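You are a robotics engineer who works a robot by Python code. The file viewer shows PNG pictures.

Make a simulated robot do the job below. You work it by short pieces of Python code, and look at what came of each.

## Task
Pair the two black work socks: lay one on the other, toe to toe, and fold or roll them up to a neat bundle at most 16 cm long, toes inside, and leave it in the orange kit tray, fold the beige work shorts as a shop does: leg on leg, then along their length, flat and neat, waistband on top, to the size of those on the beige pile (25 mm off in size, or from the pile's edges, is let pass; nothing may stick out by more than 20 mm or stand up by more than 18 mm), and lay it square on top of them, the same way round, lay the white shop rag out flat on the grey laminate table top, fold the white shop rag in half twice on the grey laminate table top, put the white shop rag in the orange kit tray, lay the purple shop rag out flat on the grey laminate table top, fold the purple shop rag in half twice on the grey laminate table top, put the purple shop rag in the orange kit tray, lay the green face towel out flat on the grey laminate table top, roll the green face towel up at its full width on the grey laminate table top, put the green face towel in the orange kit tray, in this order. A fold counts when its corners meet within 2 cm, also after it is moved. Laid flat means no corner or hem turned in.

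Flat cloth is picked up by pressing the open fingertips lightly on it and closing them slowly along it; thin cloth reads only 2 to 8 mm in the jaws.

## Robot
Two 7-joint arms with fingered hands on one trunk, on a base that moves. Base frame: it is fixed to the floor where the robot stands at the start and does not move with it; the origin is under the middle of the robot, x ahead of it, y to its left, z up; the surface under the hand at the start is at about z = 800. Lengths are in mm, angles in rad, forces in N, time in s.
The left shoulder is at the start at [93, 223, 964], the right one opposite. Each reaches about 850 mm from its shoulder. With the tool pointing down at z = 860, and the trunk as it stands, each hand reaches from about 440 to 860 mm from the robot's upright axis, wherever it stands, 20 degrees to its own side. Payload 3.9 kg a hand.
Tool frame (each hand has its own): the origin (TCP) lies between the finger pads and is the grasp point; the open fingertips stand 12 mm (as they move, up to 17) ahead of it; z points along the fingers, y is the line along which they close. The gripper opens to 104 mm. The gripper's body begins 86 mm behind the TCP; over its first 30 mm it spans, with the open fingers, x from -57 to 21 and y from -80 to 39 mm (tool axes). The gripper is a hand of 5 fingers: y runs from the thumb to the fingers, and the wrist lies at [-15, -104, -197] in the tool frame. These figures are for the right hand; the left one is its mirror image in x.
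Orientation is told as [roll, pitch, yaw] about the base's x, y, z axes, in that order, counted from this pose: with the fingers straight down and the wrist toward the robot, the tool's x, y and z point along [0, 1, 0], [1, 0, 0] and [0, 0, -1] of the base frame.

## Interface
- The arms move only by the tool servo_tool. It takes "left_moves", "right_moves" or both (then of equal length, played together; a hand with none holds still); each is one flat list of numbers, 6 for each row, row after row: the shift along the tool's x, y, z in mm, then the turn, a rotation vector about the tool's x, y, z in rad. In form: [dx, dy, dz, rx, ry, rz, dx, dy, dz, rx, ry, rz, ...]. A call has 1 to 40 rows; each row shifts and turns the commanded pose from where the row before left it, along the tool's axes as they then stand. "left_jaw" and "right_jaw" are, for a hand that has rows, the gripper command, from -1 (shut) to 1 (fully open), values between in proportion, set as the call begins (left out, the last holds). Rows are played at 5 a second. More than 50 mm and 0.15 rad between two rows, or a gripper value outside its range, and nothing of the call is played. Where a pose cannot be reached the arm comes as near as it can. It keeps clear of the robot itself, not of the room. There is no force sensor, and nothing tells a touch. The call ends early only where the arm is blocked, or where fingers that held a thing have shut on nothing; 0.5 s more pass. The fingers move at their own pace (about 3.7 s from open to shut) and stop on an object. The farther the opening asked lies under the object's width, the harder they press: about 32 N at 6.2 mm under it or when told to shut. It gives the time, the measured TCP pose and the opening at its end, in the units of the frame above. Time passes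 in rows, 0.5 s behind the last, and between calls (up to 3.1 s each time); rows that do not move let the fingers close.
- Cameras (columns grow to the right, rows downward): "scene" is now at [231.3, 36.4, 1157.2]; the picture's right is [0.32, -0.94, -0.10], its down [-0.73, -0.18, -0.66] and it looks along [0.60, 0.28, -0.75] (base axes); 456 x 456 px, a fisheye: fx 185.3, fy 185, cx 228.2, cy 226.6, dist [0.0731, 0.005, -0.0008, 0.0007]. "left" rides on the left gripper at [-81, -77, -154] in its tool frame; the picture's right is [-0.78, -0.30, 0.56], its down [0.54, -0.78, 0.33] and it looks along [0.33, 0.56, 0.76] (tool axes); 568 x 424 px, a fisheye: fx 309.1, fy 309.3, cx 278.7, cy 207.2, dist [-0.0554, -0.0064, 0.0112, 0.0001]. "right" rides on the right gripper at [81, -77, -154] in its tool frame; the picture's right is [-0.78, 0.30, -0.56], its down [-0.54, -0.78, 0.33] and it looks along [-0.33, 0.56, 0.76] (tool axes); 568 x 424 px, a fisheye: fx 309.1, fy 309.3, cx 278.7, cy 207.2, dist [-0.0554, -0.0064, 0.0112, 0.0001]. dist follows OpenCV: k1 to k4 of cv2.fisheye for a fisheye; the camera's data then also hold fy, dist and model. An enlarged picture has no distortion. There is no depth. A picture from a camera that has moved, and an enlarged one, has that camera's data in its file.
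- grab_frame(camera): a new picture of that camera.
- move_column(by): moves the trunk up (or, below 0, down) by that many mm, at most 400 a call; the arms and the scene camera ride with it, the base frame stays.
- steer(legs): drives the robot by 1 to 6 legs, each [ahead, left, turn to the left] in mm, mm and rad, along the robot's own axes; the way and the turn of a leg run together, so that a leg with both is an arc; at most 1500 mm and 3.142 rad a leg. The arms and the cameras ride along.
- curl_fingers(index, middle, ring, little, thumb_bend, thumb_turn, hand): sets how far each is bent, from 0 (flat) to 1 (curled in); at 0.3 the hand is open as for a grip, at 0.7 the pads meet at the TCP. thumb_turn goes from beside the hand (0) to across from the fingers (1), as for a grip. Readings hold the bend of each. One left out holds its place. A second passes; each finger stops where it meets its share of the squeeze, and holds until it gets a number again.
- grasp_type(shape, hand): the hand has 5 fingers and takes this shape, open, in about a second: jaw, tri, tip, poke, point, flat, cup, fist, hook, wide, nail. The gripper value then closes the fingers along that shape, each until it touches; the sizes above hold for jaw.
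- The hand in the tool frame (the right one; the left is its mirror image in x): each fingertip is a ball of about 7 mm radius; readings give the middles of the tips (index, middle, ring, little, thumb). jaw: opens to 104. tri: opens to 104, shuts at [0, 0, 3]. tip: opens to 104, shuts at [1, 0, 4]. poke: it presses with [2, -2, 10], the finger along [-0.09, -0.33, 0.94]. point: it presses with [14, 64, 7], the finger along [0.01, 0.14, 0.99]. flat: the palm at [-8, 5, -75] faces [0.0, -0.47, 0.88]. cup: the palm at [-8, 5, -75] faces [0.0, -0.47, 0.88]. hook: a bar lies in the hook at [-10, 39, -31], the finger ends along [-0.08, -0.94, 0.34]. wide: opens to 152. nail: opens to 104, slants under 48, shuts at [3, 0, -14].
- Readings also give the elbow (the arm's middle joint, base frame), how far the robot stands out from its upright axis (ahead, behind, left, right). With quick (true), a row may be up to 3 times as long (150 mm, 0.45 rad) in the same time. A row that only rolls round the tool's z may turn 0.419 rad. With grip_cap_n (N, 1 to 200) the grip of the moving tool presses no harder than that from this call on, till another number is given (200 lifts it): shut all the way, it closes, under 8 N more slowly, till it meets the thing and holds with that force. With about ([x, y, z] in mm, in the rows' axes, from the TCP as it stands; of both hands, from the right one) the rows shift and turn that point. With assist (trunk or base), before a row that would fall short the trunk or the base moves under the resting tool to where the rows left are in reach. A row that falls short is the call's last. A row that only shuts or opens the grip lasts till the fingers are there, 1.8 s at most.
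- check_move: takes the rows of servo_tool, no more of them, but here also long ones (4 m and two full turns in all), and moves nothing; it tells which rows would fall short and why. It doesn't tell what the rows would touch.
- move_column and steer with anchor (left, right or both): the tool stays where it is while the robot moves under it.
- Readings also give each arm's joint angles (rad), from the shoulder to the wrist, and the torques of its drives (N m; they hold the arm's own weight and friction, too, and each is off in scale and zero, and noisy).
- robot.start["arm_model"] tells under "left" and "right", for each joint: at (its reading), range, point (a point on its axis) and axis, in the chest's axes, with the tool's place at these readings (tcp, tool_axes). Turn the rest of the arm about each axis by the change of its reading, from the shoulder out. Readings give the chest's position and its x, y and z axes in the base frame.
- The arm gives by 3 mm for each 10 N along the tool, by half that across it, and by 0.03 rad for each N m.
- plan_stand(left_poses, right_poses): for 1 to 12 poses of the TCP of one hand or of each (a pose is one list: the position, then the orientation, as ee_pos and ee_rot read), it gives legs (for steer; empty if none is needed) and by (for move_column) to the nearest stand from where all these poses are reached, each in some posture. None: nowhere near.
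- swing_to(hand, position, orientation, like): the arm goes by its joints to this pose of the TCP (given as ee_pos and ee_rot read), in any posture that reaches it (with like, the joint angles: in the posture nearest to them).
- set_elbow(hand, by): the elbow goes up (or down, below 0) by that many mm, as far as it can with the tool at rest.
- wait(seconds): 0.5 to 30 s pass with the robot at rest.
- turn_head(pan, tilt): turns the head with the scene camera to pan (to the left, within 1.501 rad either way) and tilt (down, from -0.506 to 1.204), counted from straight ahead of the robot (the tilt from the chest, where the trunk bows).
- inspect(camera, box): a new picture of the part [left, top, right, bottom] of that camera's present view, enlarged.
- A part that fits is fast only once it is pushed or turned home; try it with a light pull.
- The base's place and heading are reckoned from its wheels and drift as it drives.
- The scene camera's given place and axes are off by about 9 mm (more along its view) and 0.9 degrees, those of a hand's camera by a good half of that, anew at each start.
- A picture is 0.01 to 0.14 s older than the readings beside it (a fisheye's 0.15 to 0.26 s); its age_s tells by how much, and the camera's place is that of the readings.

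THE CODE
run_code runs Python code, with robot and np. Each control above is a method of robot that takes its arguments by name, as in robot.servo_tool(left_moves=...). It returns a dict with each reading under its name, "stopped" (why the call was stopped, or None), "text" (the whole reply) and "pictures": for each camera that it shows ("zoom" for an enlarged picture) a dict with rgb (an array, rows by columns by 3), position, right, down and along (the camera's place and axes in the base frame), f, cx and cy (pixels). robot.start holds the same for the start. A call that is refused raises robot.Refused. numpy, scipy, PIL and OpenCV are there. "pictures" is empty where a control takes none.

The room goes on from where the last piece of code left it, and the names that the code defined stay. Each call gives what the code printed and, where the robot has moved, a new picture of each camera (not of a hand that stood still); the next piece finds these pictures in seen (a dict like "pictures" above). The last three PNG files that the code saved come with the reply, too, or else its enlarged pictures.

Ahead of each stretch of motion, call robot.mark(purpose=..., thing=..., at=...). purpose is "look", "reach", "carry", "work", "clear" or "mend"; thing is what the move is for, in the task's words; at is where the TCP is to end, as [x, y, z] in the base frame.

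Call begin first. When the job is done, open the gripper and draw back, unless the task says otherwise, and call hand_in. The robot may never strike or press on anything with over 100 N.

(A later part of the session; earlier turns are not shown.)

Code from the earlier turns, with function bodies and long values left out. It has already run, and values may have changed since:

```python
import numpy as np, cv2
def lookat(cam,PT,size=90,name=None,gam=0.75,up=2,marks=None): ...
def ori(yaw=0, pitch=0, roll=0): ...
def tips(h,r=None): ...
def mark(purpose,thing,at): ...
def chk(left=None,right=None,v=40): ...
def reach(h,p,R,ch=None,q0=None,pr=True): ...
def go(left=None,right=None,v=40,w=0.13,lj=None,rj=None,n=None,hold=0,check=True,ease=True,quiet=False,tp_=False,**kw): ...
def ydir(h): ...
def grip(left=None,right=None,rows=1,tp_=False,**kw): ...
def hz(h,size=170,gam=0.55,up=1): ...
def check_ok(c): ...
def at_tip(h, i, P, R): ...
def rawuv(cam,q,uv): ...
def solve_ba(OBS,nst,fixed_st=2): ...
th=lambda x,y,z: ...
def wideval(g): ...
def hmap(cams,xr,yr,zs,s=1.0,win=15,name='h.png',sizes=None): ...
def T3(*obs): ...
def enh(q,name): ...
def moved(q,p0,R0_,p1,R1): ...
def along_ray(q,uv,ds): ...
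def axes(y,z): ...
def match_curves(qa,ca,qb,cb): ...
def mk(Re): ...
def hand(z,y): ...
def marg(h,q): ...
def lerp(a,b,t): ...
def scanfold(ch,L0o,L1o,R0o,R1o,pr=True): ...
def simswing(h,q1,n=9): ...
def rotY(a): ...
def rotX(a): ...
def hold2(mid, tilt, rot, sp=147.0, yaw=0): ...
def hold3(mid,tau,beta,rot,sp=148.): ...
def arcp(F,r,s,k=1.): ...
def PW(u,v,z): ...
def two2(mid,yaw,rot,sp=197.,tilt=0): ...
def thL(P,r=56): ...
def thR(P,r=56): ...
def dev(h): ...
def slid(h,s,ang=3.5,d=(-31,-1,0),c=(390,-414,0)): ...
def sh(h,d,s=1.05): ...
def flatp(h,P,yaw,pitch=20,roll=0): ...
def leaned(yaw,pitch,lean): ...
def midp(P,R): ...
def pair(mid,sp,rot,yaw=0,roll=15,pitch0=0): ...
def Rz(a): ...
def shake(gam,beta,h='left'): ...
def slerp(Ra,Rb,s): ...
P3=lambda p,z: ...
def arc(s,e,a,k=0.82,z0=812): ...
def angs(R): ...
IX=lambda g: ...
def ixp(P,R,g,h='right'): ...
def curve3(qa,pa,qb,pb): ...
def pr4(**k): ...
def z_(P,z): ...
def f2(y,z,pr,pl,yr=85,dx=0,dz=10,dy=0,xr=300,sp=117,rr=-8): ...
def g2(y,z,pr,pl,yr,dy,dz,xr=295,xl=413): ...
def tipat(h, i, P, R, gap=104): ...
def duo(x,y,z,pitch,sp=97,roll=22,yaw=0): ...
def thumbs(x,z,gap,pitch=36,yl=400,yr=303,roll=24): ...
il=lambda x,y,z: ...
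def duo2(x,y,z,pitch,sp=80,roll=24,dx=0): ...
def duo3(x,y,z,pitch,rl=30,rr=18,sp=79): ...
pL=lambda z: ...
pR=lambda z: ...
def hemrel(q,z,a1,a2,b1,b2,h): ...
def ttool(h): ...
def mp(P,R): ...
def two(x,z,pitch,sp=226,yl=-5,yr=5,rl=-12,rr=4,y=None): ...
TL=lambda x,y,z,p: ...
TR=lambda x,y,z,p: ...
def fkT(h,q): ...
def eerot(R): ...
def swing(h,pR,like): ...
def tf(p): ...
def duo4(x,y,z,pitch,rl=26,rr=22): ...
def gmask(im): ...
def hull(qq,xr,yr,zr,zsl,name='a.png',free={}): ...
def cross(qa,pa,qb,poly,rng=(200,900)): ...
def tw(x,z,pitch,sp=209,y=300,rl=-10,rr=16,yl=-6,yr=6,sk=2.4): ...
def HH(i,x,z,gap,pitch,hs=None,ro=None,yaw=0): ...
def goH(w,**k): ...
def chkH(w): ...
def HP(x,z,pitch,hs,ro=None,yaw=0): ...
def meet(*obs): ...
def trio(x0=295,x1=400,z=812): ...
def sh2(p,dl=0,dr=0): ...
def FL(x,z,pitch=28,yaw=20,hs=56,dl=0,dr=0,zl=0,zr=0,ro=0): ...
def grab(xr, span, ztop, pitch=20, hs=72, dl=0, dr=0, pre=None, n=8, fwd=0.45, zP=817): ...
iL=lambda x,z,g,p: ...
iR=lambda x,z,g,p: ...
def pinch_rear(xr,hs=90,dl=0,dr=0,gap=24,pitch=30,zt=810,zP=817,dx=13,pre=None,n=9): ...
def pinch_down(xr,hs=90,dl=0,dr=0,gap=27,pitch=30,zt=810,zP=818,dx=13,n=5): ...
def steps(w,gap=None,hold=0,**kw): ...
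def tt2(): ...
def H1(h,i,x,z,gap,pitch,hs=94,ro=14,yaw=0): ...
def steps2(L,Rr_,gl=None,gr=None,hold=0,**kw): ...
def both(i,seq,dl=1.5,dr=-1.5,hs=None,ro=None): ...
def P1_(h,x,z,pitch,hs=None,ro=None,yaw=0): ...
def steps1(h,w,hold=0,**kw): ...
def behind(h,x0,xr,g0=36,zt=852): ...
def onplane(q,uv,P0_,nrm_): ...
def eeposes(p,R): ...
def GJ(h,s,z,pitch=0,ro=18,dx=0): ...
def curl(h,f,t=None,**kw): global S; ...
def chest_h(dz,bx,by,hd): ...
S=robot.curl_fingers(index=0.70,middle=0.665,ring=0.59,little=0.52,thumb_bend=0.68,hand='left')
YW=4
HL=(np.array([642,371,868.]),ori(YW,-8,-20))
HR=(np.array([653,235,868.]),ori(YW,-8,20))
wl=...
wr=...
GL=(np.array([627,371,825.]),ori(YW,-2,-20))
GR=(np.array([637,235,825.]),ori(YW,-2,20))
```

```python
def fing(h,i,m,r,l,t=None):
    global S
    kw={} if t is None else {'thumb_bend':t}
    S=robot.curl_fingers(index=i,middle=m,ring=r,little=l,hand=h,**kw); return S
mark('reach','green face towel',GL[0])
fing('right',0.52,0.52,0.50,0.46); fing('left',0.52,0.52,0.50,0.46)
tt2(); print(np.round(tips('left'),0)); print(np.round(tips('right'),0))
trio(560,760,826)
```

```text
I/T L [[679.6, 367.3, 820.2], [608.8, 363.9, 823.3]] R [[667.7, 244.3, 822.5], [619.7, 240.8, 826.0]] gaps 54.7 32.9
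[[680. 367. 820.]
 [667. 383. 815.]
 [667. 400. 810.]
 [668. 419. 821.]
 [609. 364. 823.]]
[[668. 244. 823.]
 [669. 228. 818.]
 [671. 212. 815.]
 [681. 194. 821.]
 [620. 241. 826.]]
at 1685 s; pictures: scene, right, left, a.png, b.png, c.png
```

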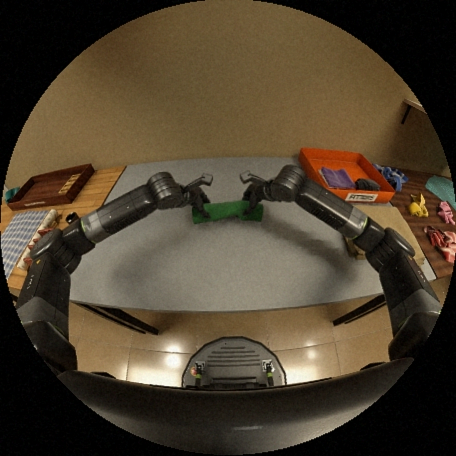

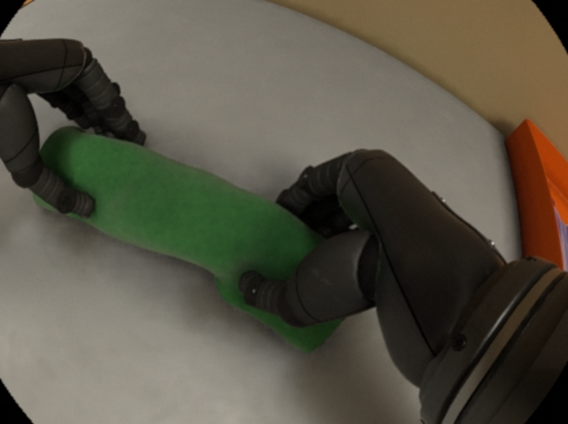

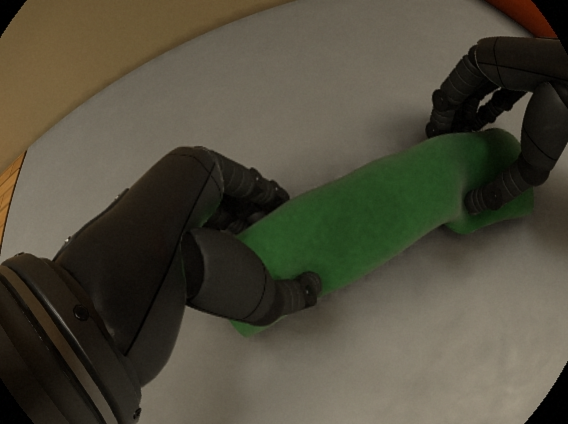

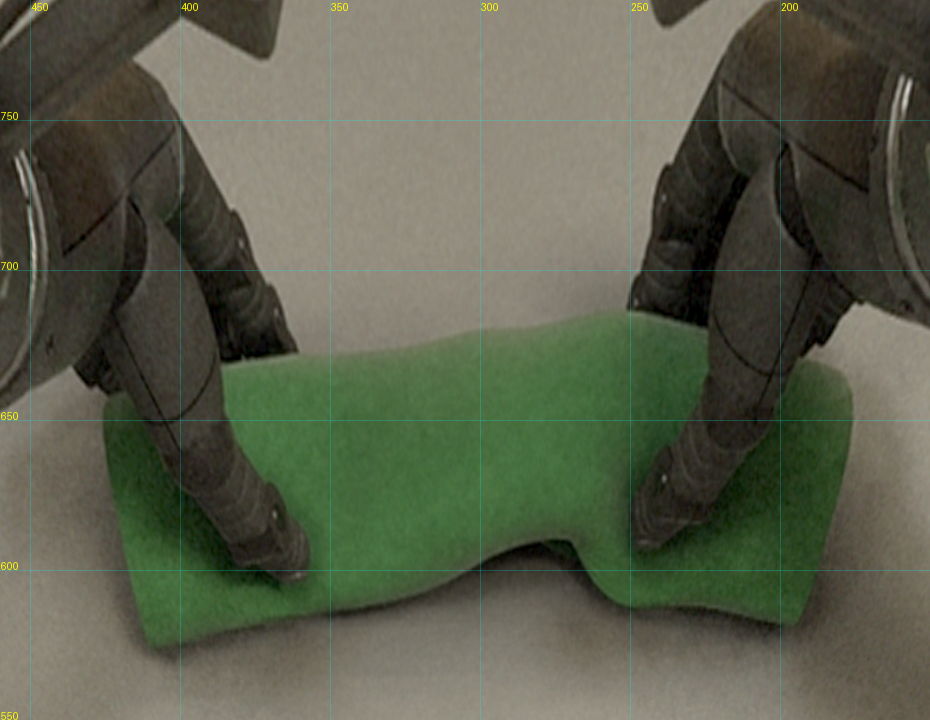

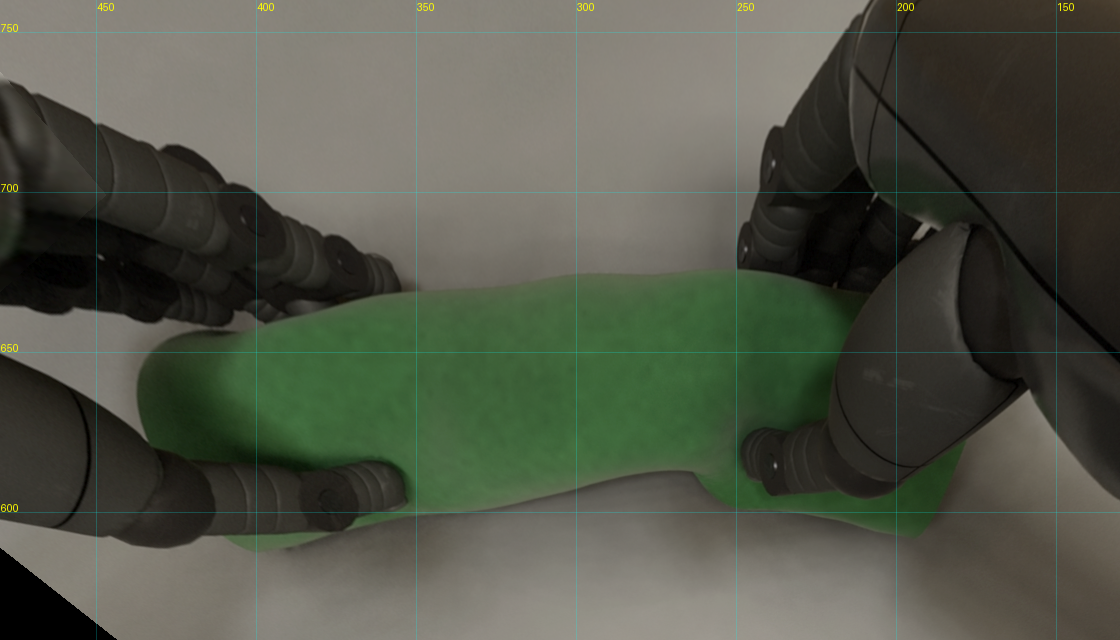

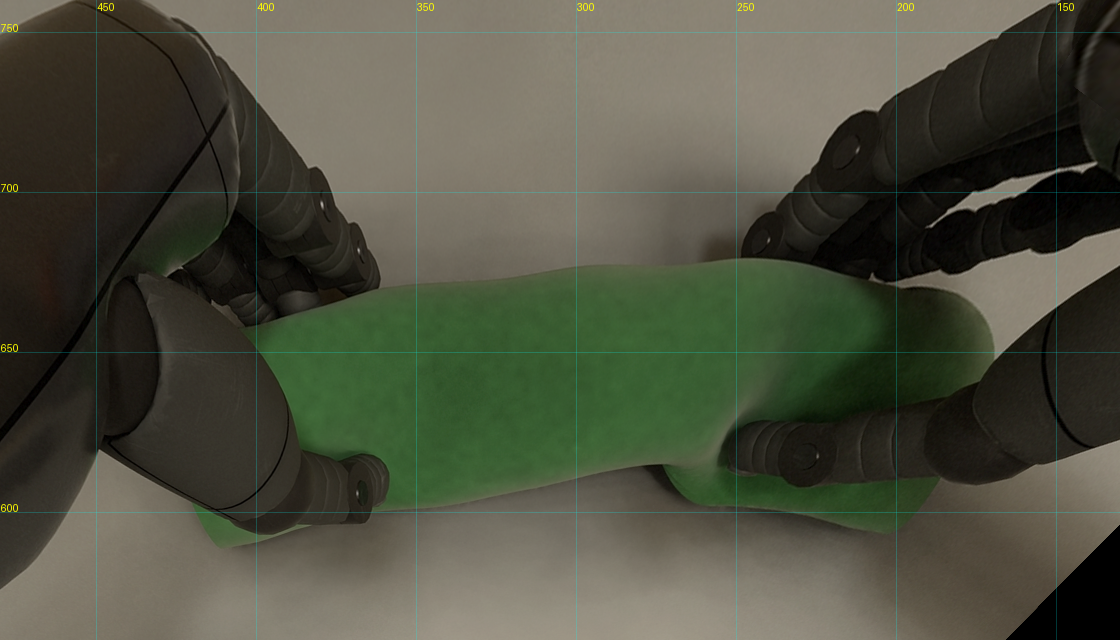

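```python
fing('left',0.67,0.61,0.49,0.44); fing('right',0.66,0.60,0.49,0.44)
tt2(); print(S['left_bend'],S['right_bend']); print(np.round(tips('left'),0)); print(np.round(tips('right'),0))
trio(560,760,826)
```

```text
I/T L [[653.4, 363.6, 818.6], [608.8, 363.4, 824.3]] R [[652.6, 243.9, 822.3], [617.5, 242.3, 824.4]] gaps 29.1 20.2
[0.5, 0.59, 0.49, 0.45, 0.65, 0.98] [0.62, 0.6, 0.5, 0.46, 0.63, 0.98]
[[653. 364. 819.]
 [646. 381. 816.]
 [660. 399. 814.]
 [664. 418. 821.]
 [609. 363. 824.]]
[[653. 244. 822.]
 [658. 228. 817.]
 [672. 212. 815.]
 [680. 195. 821.]
 [617. 242. 824.]]
at 1688 s; pictures: scene, right, left, a.png, b.png, c.png
```

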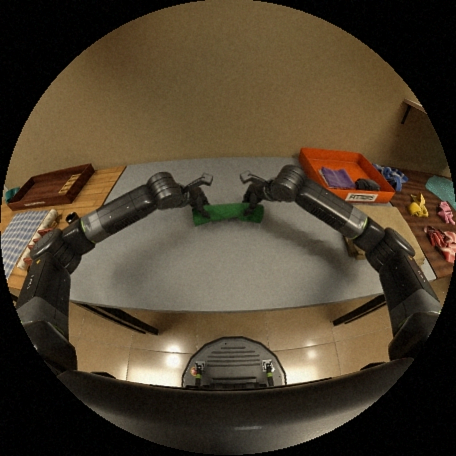

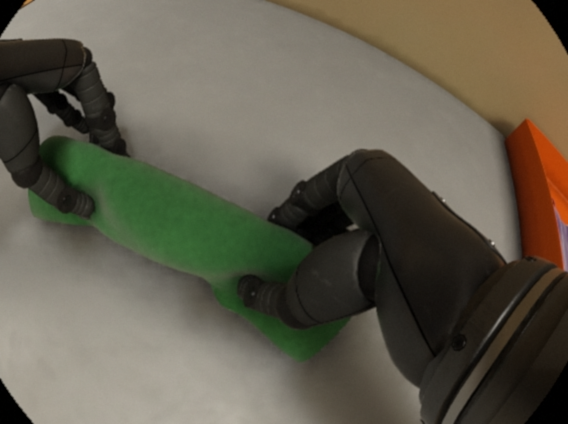

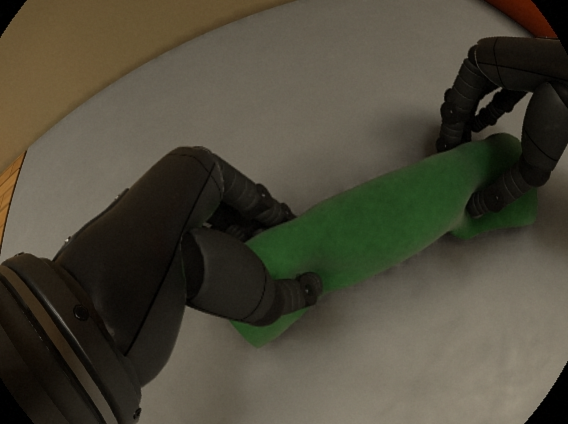

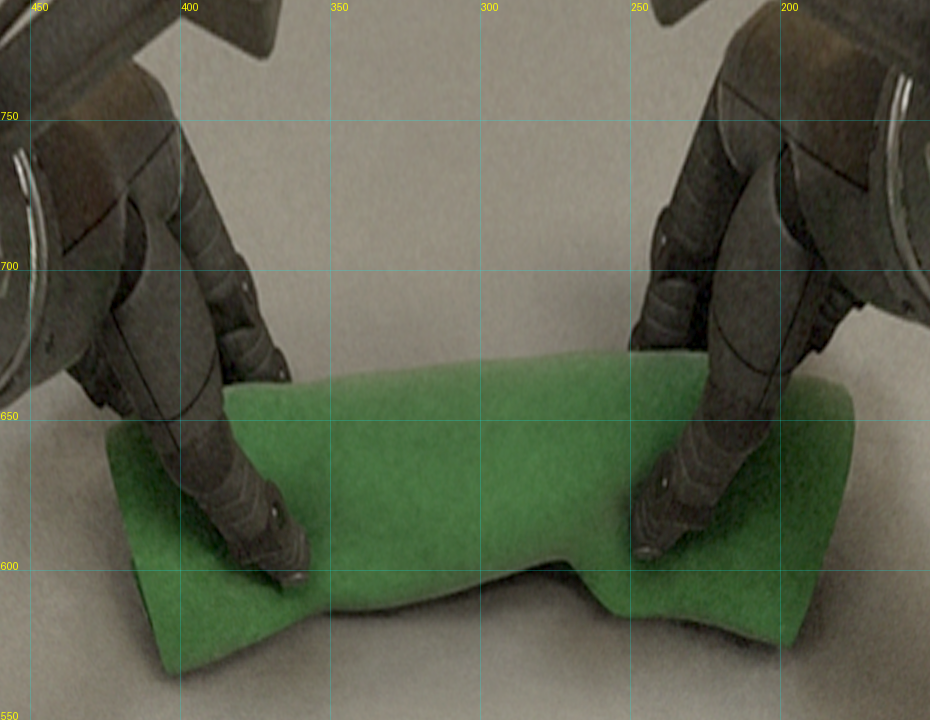

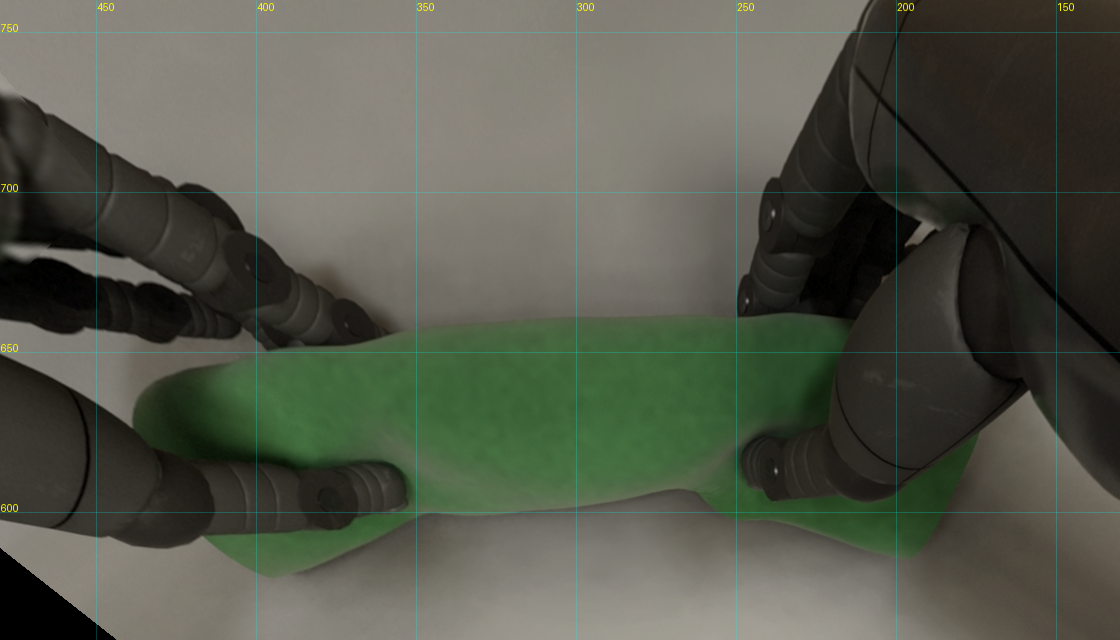

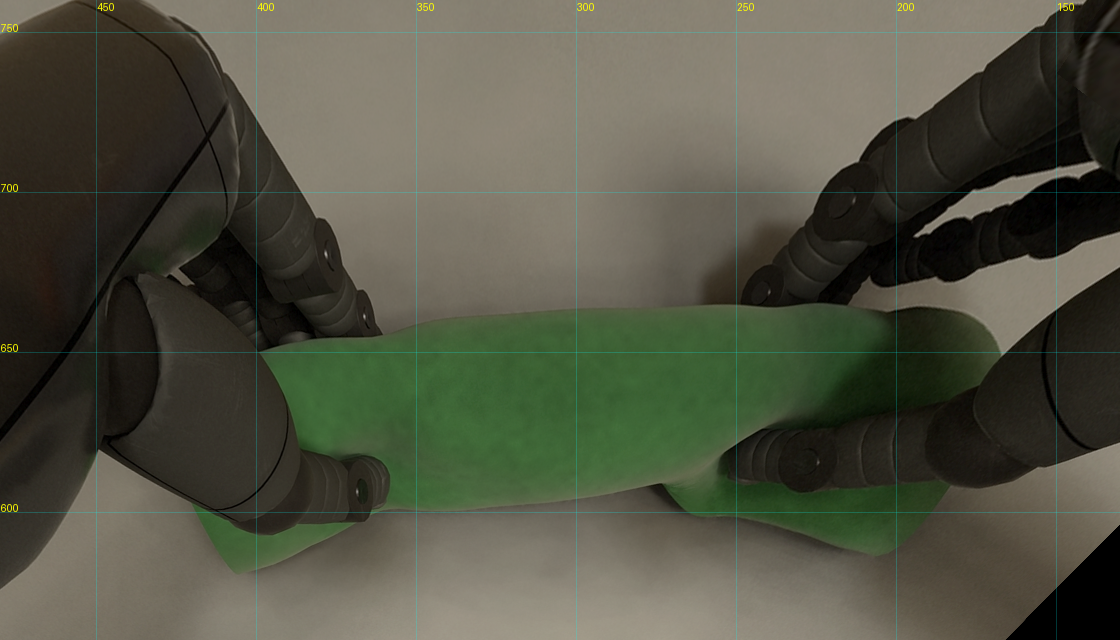

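```python
go(left=[GL],n=1,grip_cap_n=25,quiet=True)
print(S['left_bend'])
fing('left',0.67,0.61,0.49,0.44)
tt2(); print(S['left_bend'],S['right_bend']); print(np.round(tips('left'),0)); print(np.round(tips('right'),0))
```

```text
[0.51, 0.59, 0.49, 0.43, 0.65, 0.98]
I/T L [[652.5, 364.0, 818.6], [608.8, 363.4, 824.3]] R [[652.6, 243.9, 822.3], [617.5, 242.3, 824.4]] gaps 28.3 20.1
[0.51, 0.59, 0.49, 0.44, 0.65, 0.98] [0.62, 0.6, 0.5, 0.45, 0.63, 0.98]
[[652. 364. 819.]
 [646. 381. 816.]
 [660. 399. 814.]
 [666. 420. 821.]
 [609. 363. 824.]]
[[653. 244. 822.]
 [658. 228. 817.]
 [672. 212. 815.]
 [680. 195. 821.]
 [617. 242. 824.]]
at 1689 s; pictures: scene
```

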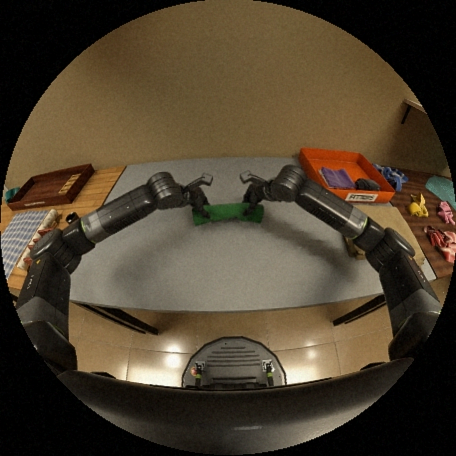

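```python
fing('left',0.69,0.62,0.49,0.44,0.66)
tt2(); print(S['left_bend'],S['left_fingertips'])
S=robot.wait(seconds=0.8)
tt2(); print(S['left_bend'],S['left_fingertips'],S['right_bend'],S['right_fingertips'])
q=lookat('right',(630,370,825),size=130,name='a.png',up=2)
q=lookat('left',(630,240,825),size=130,name='b.png',up=2)
```

```text
I/T L [[644.4, 364.3, 820.6], [610.9, 363.3, 822.8]] R [[653.0, 244.9, 822.1], [617.5, 242.3, 824.4]] gaps 19.2 20.1
[0.58, 0.61, 0.49, 0.44, 0.64, 0.98] [[-6.6, 17.0, 6.3], [11.9, 17.5, 3.8], [27.2, 35.0, 0.2], [43.2, 42.7, -13.4], [-5.7, -16.5, 4.8]]
I/T L [[641.3, 363.8, 821.9], [608.9, 363.7, 823.9]] R [[653.0, 245.0, 822.1], [617.5, 242.4, 824.3]] gaps 16.5 20.1
[0.63, 0.62, 0.49, 0.44, 0.64, 0.98] [[-7.3, 13.8, 5.4], [11.7, 18.0, 4.2], [27.2, 35.0, 0.2], [43.2, 42.7, -13.4], [-5.6, -18.6, 3.8]] [0.62, 0.6, 0.5, 0.45, 0.63, 0.98] [[7.0, 16.7, 5.3], [-11.1, 21.1, 4.2], [-26.9, 33.9, -0.1], [-42.0, 42.1, -12.8], [7.2, -19.0, 4.3]]
at 1691 s; pictures: scene, left, a.png, b.png
```

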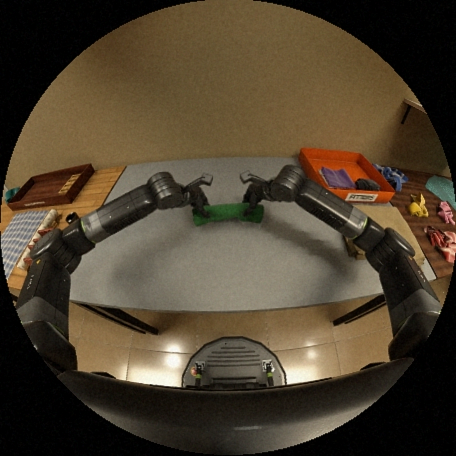

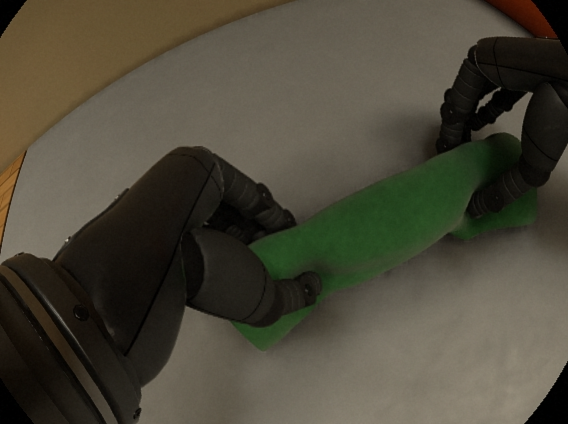

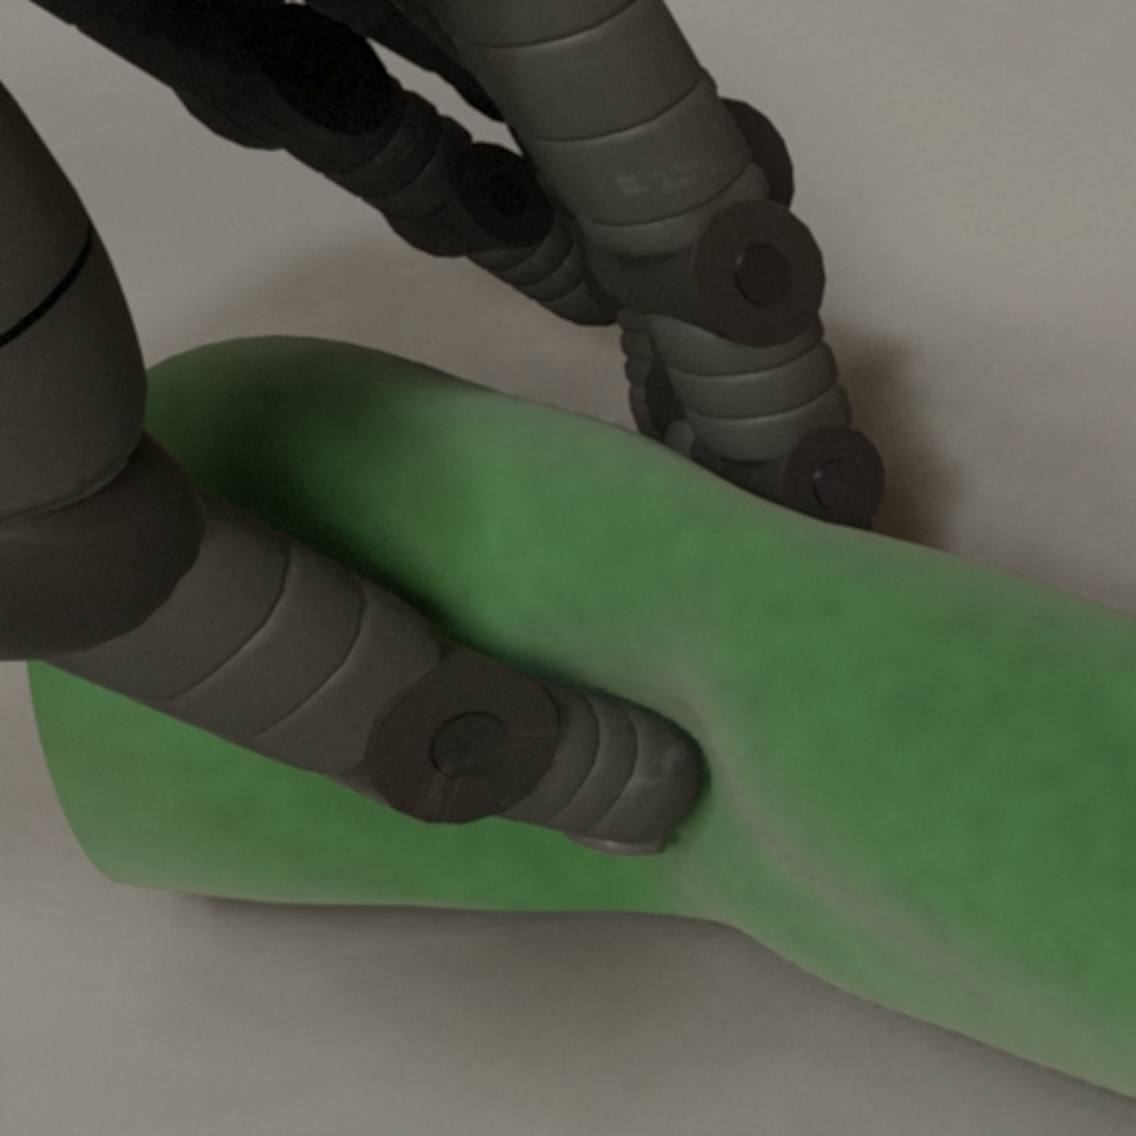

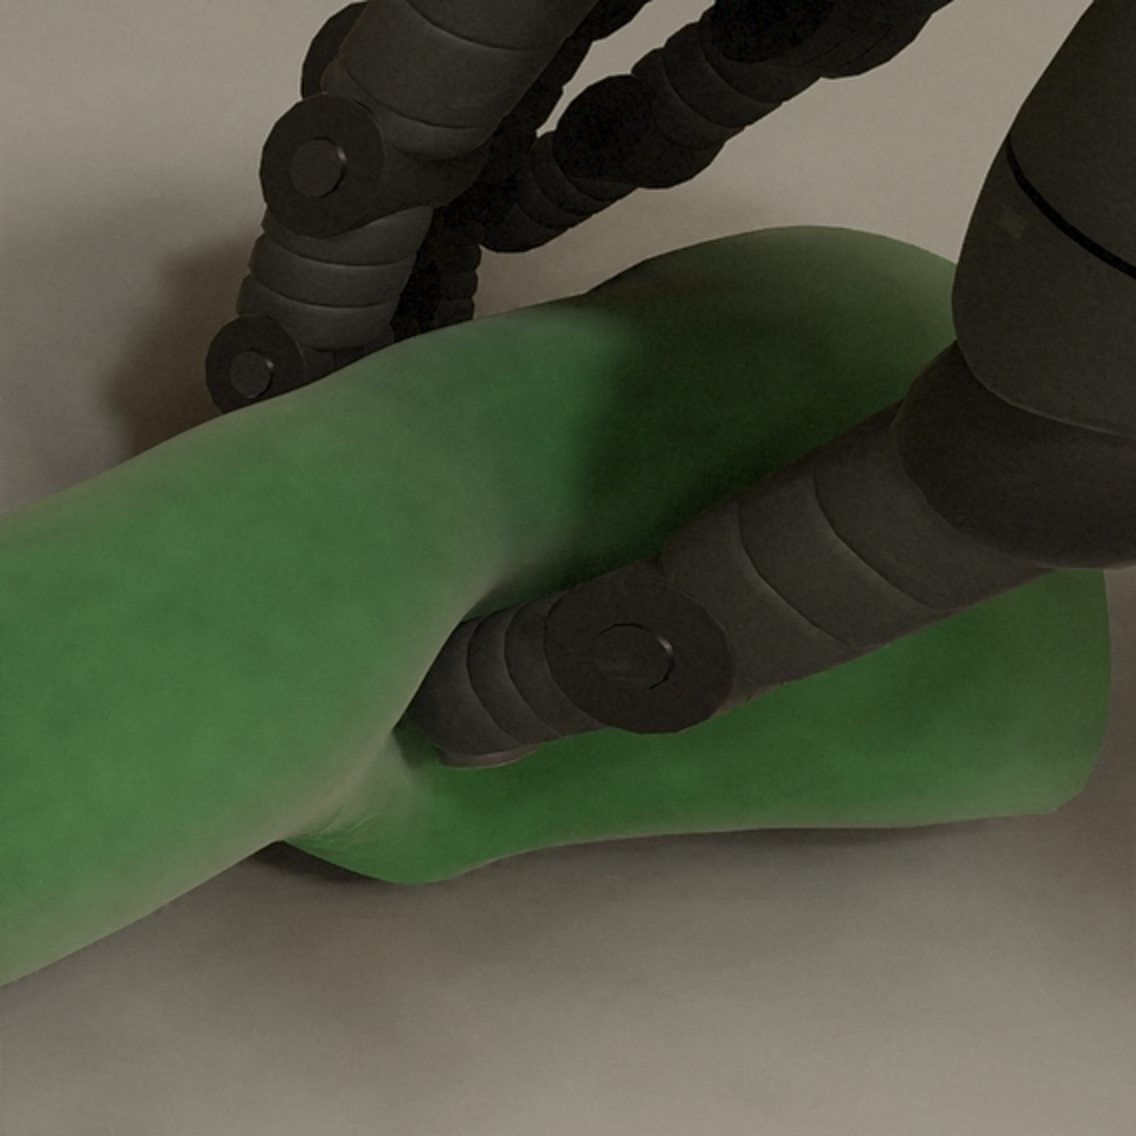

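```python
YC=302.5
def PAIR(x,z,pitch,yc=None,s=69.5,tw=5,ro=20):
    yc=YC if yc is None else yc
    return (np.array([x,yc+s,z]),ori(-tw,pitch,-ro)),(np.array([x,yc-s,z]),ori(tw,pitch,ro))
a=PAIR(630,905,0)
mark('carry','green face towel',a[0][0])
go(left=[(np.array([625,371.5,860.]),ori(0,-1,-20)),a[0]],right=[(np.array([631,234,860.]),ori(4.5,-1,20)),a[1]],n=11,hold=3)
tt2(); print(S['left_bend'],S['right_bend'])
q=lookat('scene',(630,302,880),size=110,name='a.png',up=2)
q=lookat('right',(630,350,880),size=260,name='b.png',up=2)
q=lookat('left',(630,250,880),size=260,name='c.png',up=2)
```

```text
t 1694.0 stopped None baseT [ 49. 280.] 0.02
  left [629.8 373.  904.6] ypr [ -4.7   0.1 -20. ] gap 16.2 q [ 1.48  0.69 -1.25  1.74  1.08 -1.14  1.08] el [ 352.  701. 1028.]
  right [629.7 233.7 905.1] ypr [ 4.9 -0.1 20.2] gap 19.7 q [ 1.35  0.57 -1.07  1.74  0.94 -1.29  1.09] el [376. -99. 991.]
I/T L [[642.1, 363.4, 901.9], [610.8, 368.0, 902.9]] R [[644.2, 242.2, 902.5], [610.1, 240.3, 903.6]] gaps 16.2 19.7
[0.63, 0.62, 0.49, 0.44, 0.64, 0.98] [0.62, 0.6, 0.5, 0.44, 0.63, 0.98]
at 1694 s; pictures: scene, right, left, a.png, b.png, c.png
```

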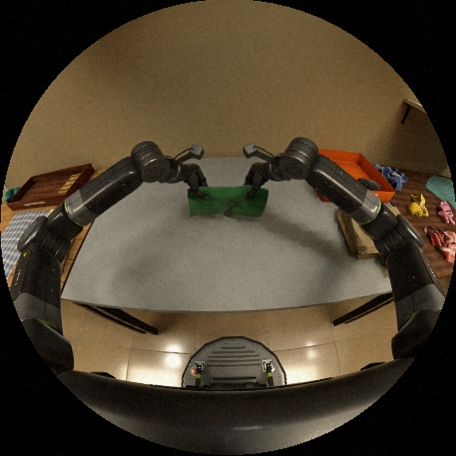

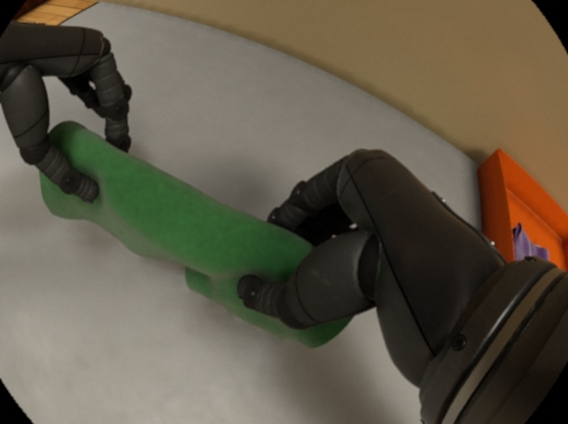

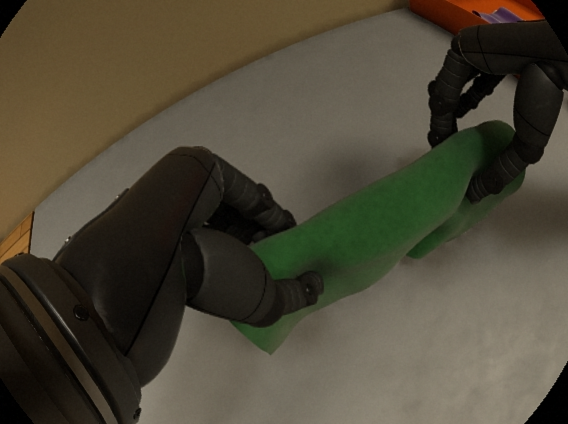

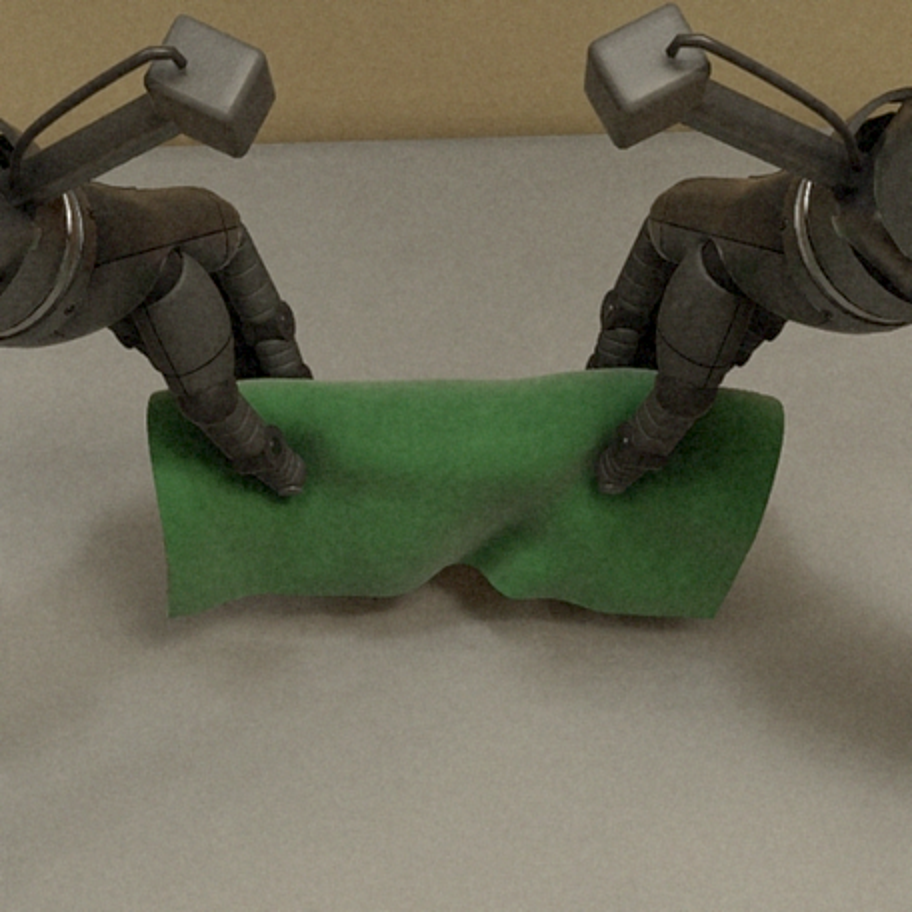

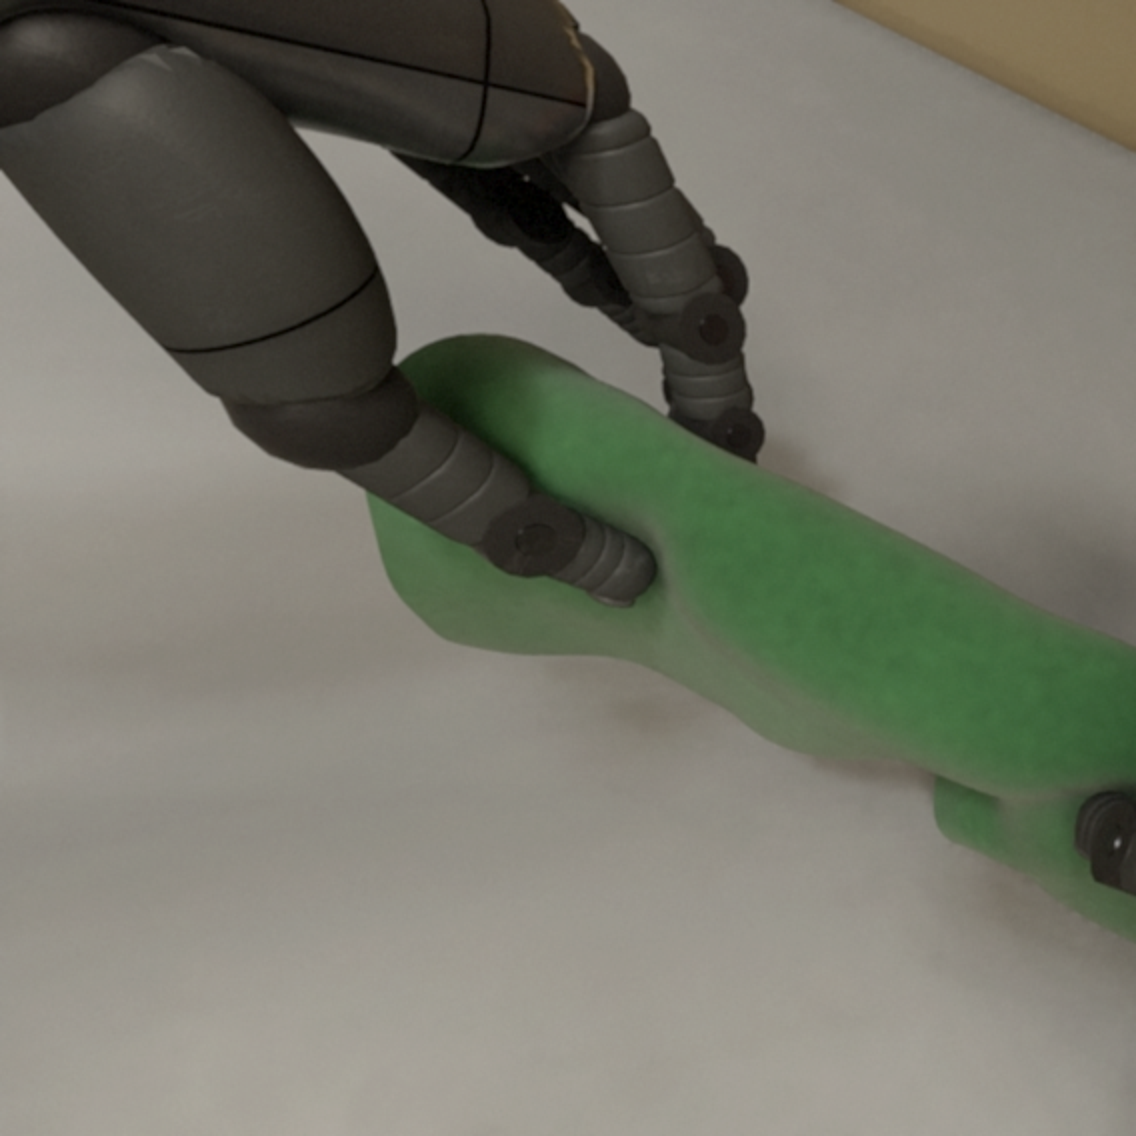

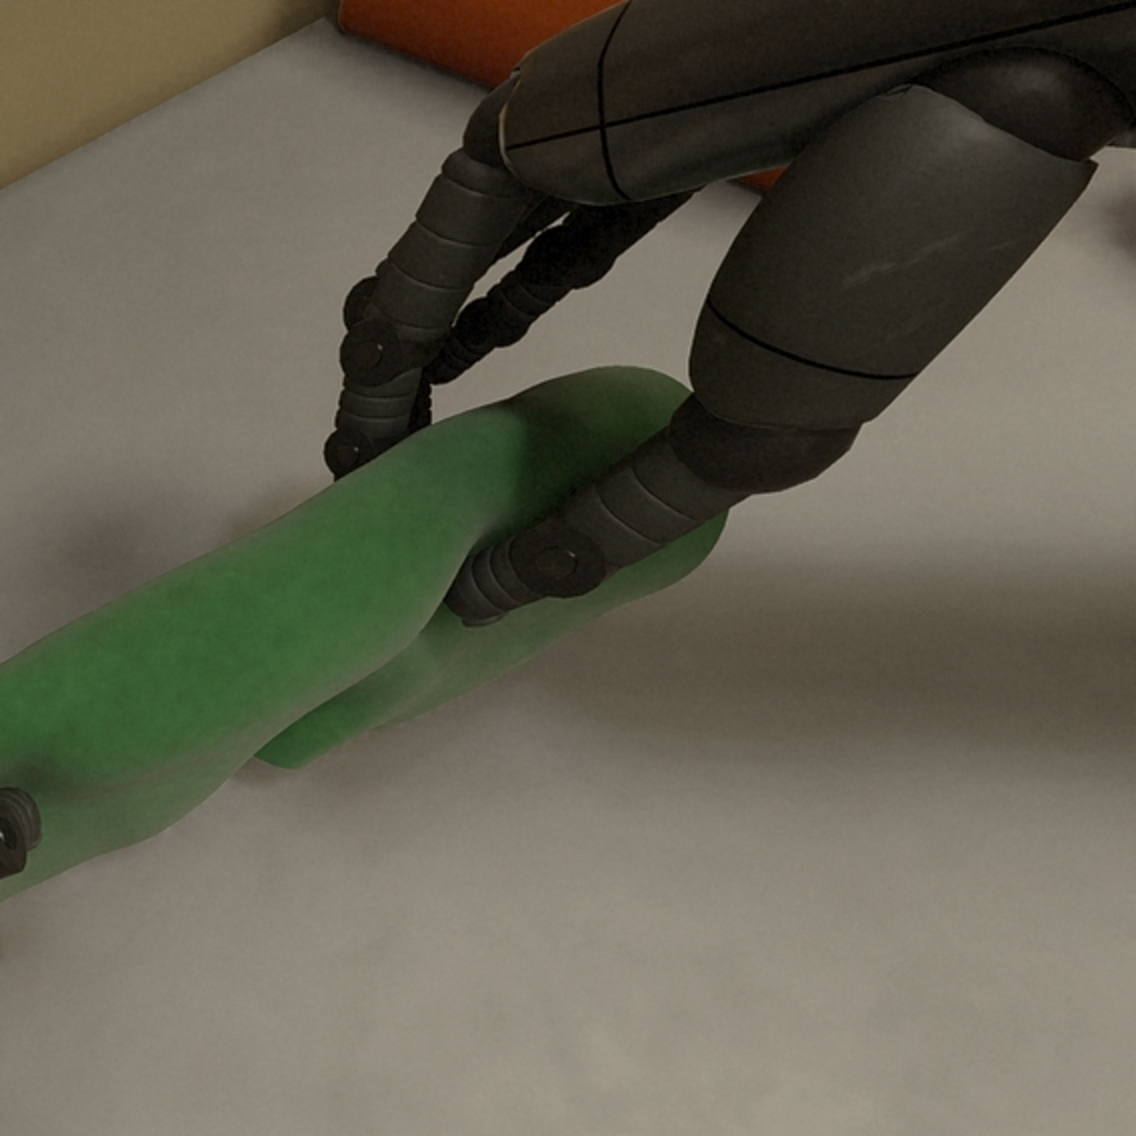

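```python
def PAIR(x,z,pitch,yc=None,s=73.5,tw=5,rl=16,rr=11):
    yc=YC if yc is None else yc
    return (np.array([x,yc+s,z]),ori(-tw,pitch,-rl)),(np.array([x,yc-s,z]),ori(tw,pitch,rr))
a=PAIR(640,990,8)
print(chk(left=[a[0]],right=[a[1]])['text'][:200])
mark('carry','green face towel',a[0][0])
go(left=[a[0]],right=[a[1]],n=9,hold=3)
tt2(); print(S['left_bend'],S['right_bend'])
q=lookat('scene',(640,302,960),size=130,name='a.png',up=2)
q=lookat('right',(640,350,960),size=260,name='b.png',up=2)
q=lookat('left',(640,250,960),size=260,name='c.png',up=2)
```

```text
every row is in reach
left fingertips at the last pose, as now bent (base frame): [[487.0, 568.0, 988.0], [488.0, 587.0, 985.0], [500.0, 608.0, 987.0], [502.0, 628.0, 996.0], [457.0, 562.0, 985.0]]
ri
t 1696.5 stopped None baseT [ 49. 280.] 0.02
  left [640.  376.5 990.2] ypr [ -5.1   7.8 -16.1] gap 16.1 q [ 1.63  0.68 -1.22  1.77  1.07 -1.23  1.06] el [ 359.  699. 1067.]
  right [640.4 230.5 990.2] ypr [ 4.7  8.1 10.9] gap 19.2 q [ 1.55  0.52 -1.09  1.76  0.89 -1.45  1.08] el [ 396.  -85. 1043.]
I/T L [[652.5, 367.0, 988.7], [621.3, 371.7, 985.6]] R [[654.9, 239.2, 988.9], [621.6, 236.7, 985.2]] gaps 16.1 19.2
[0.63, 0.62, 0.49, 0.44, 0.64, 0.98] [0.63, 0.6, 0.5, 0.44, 0.63, 0.97]
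at 1697 s; pictures: scene, right, left, a.png, b.png, c.png
```

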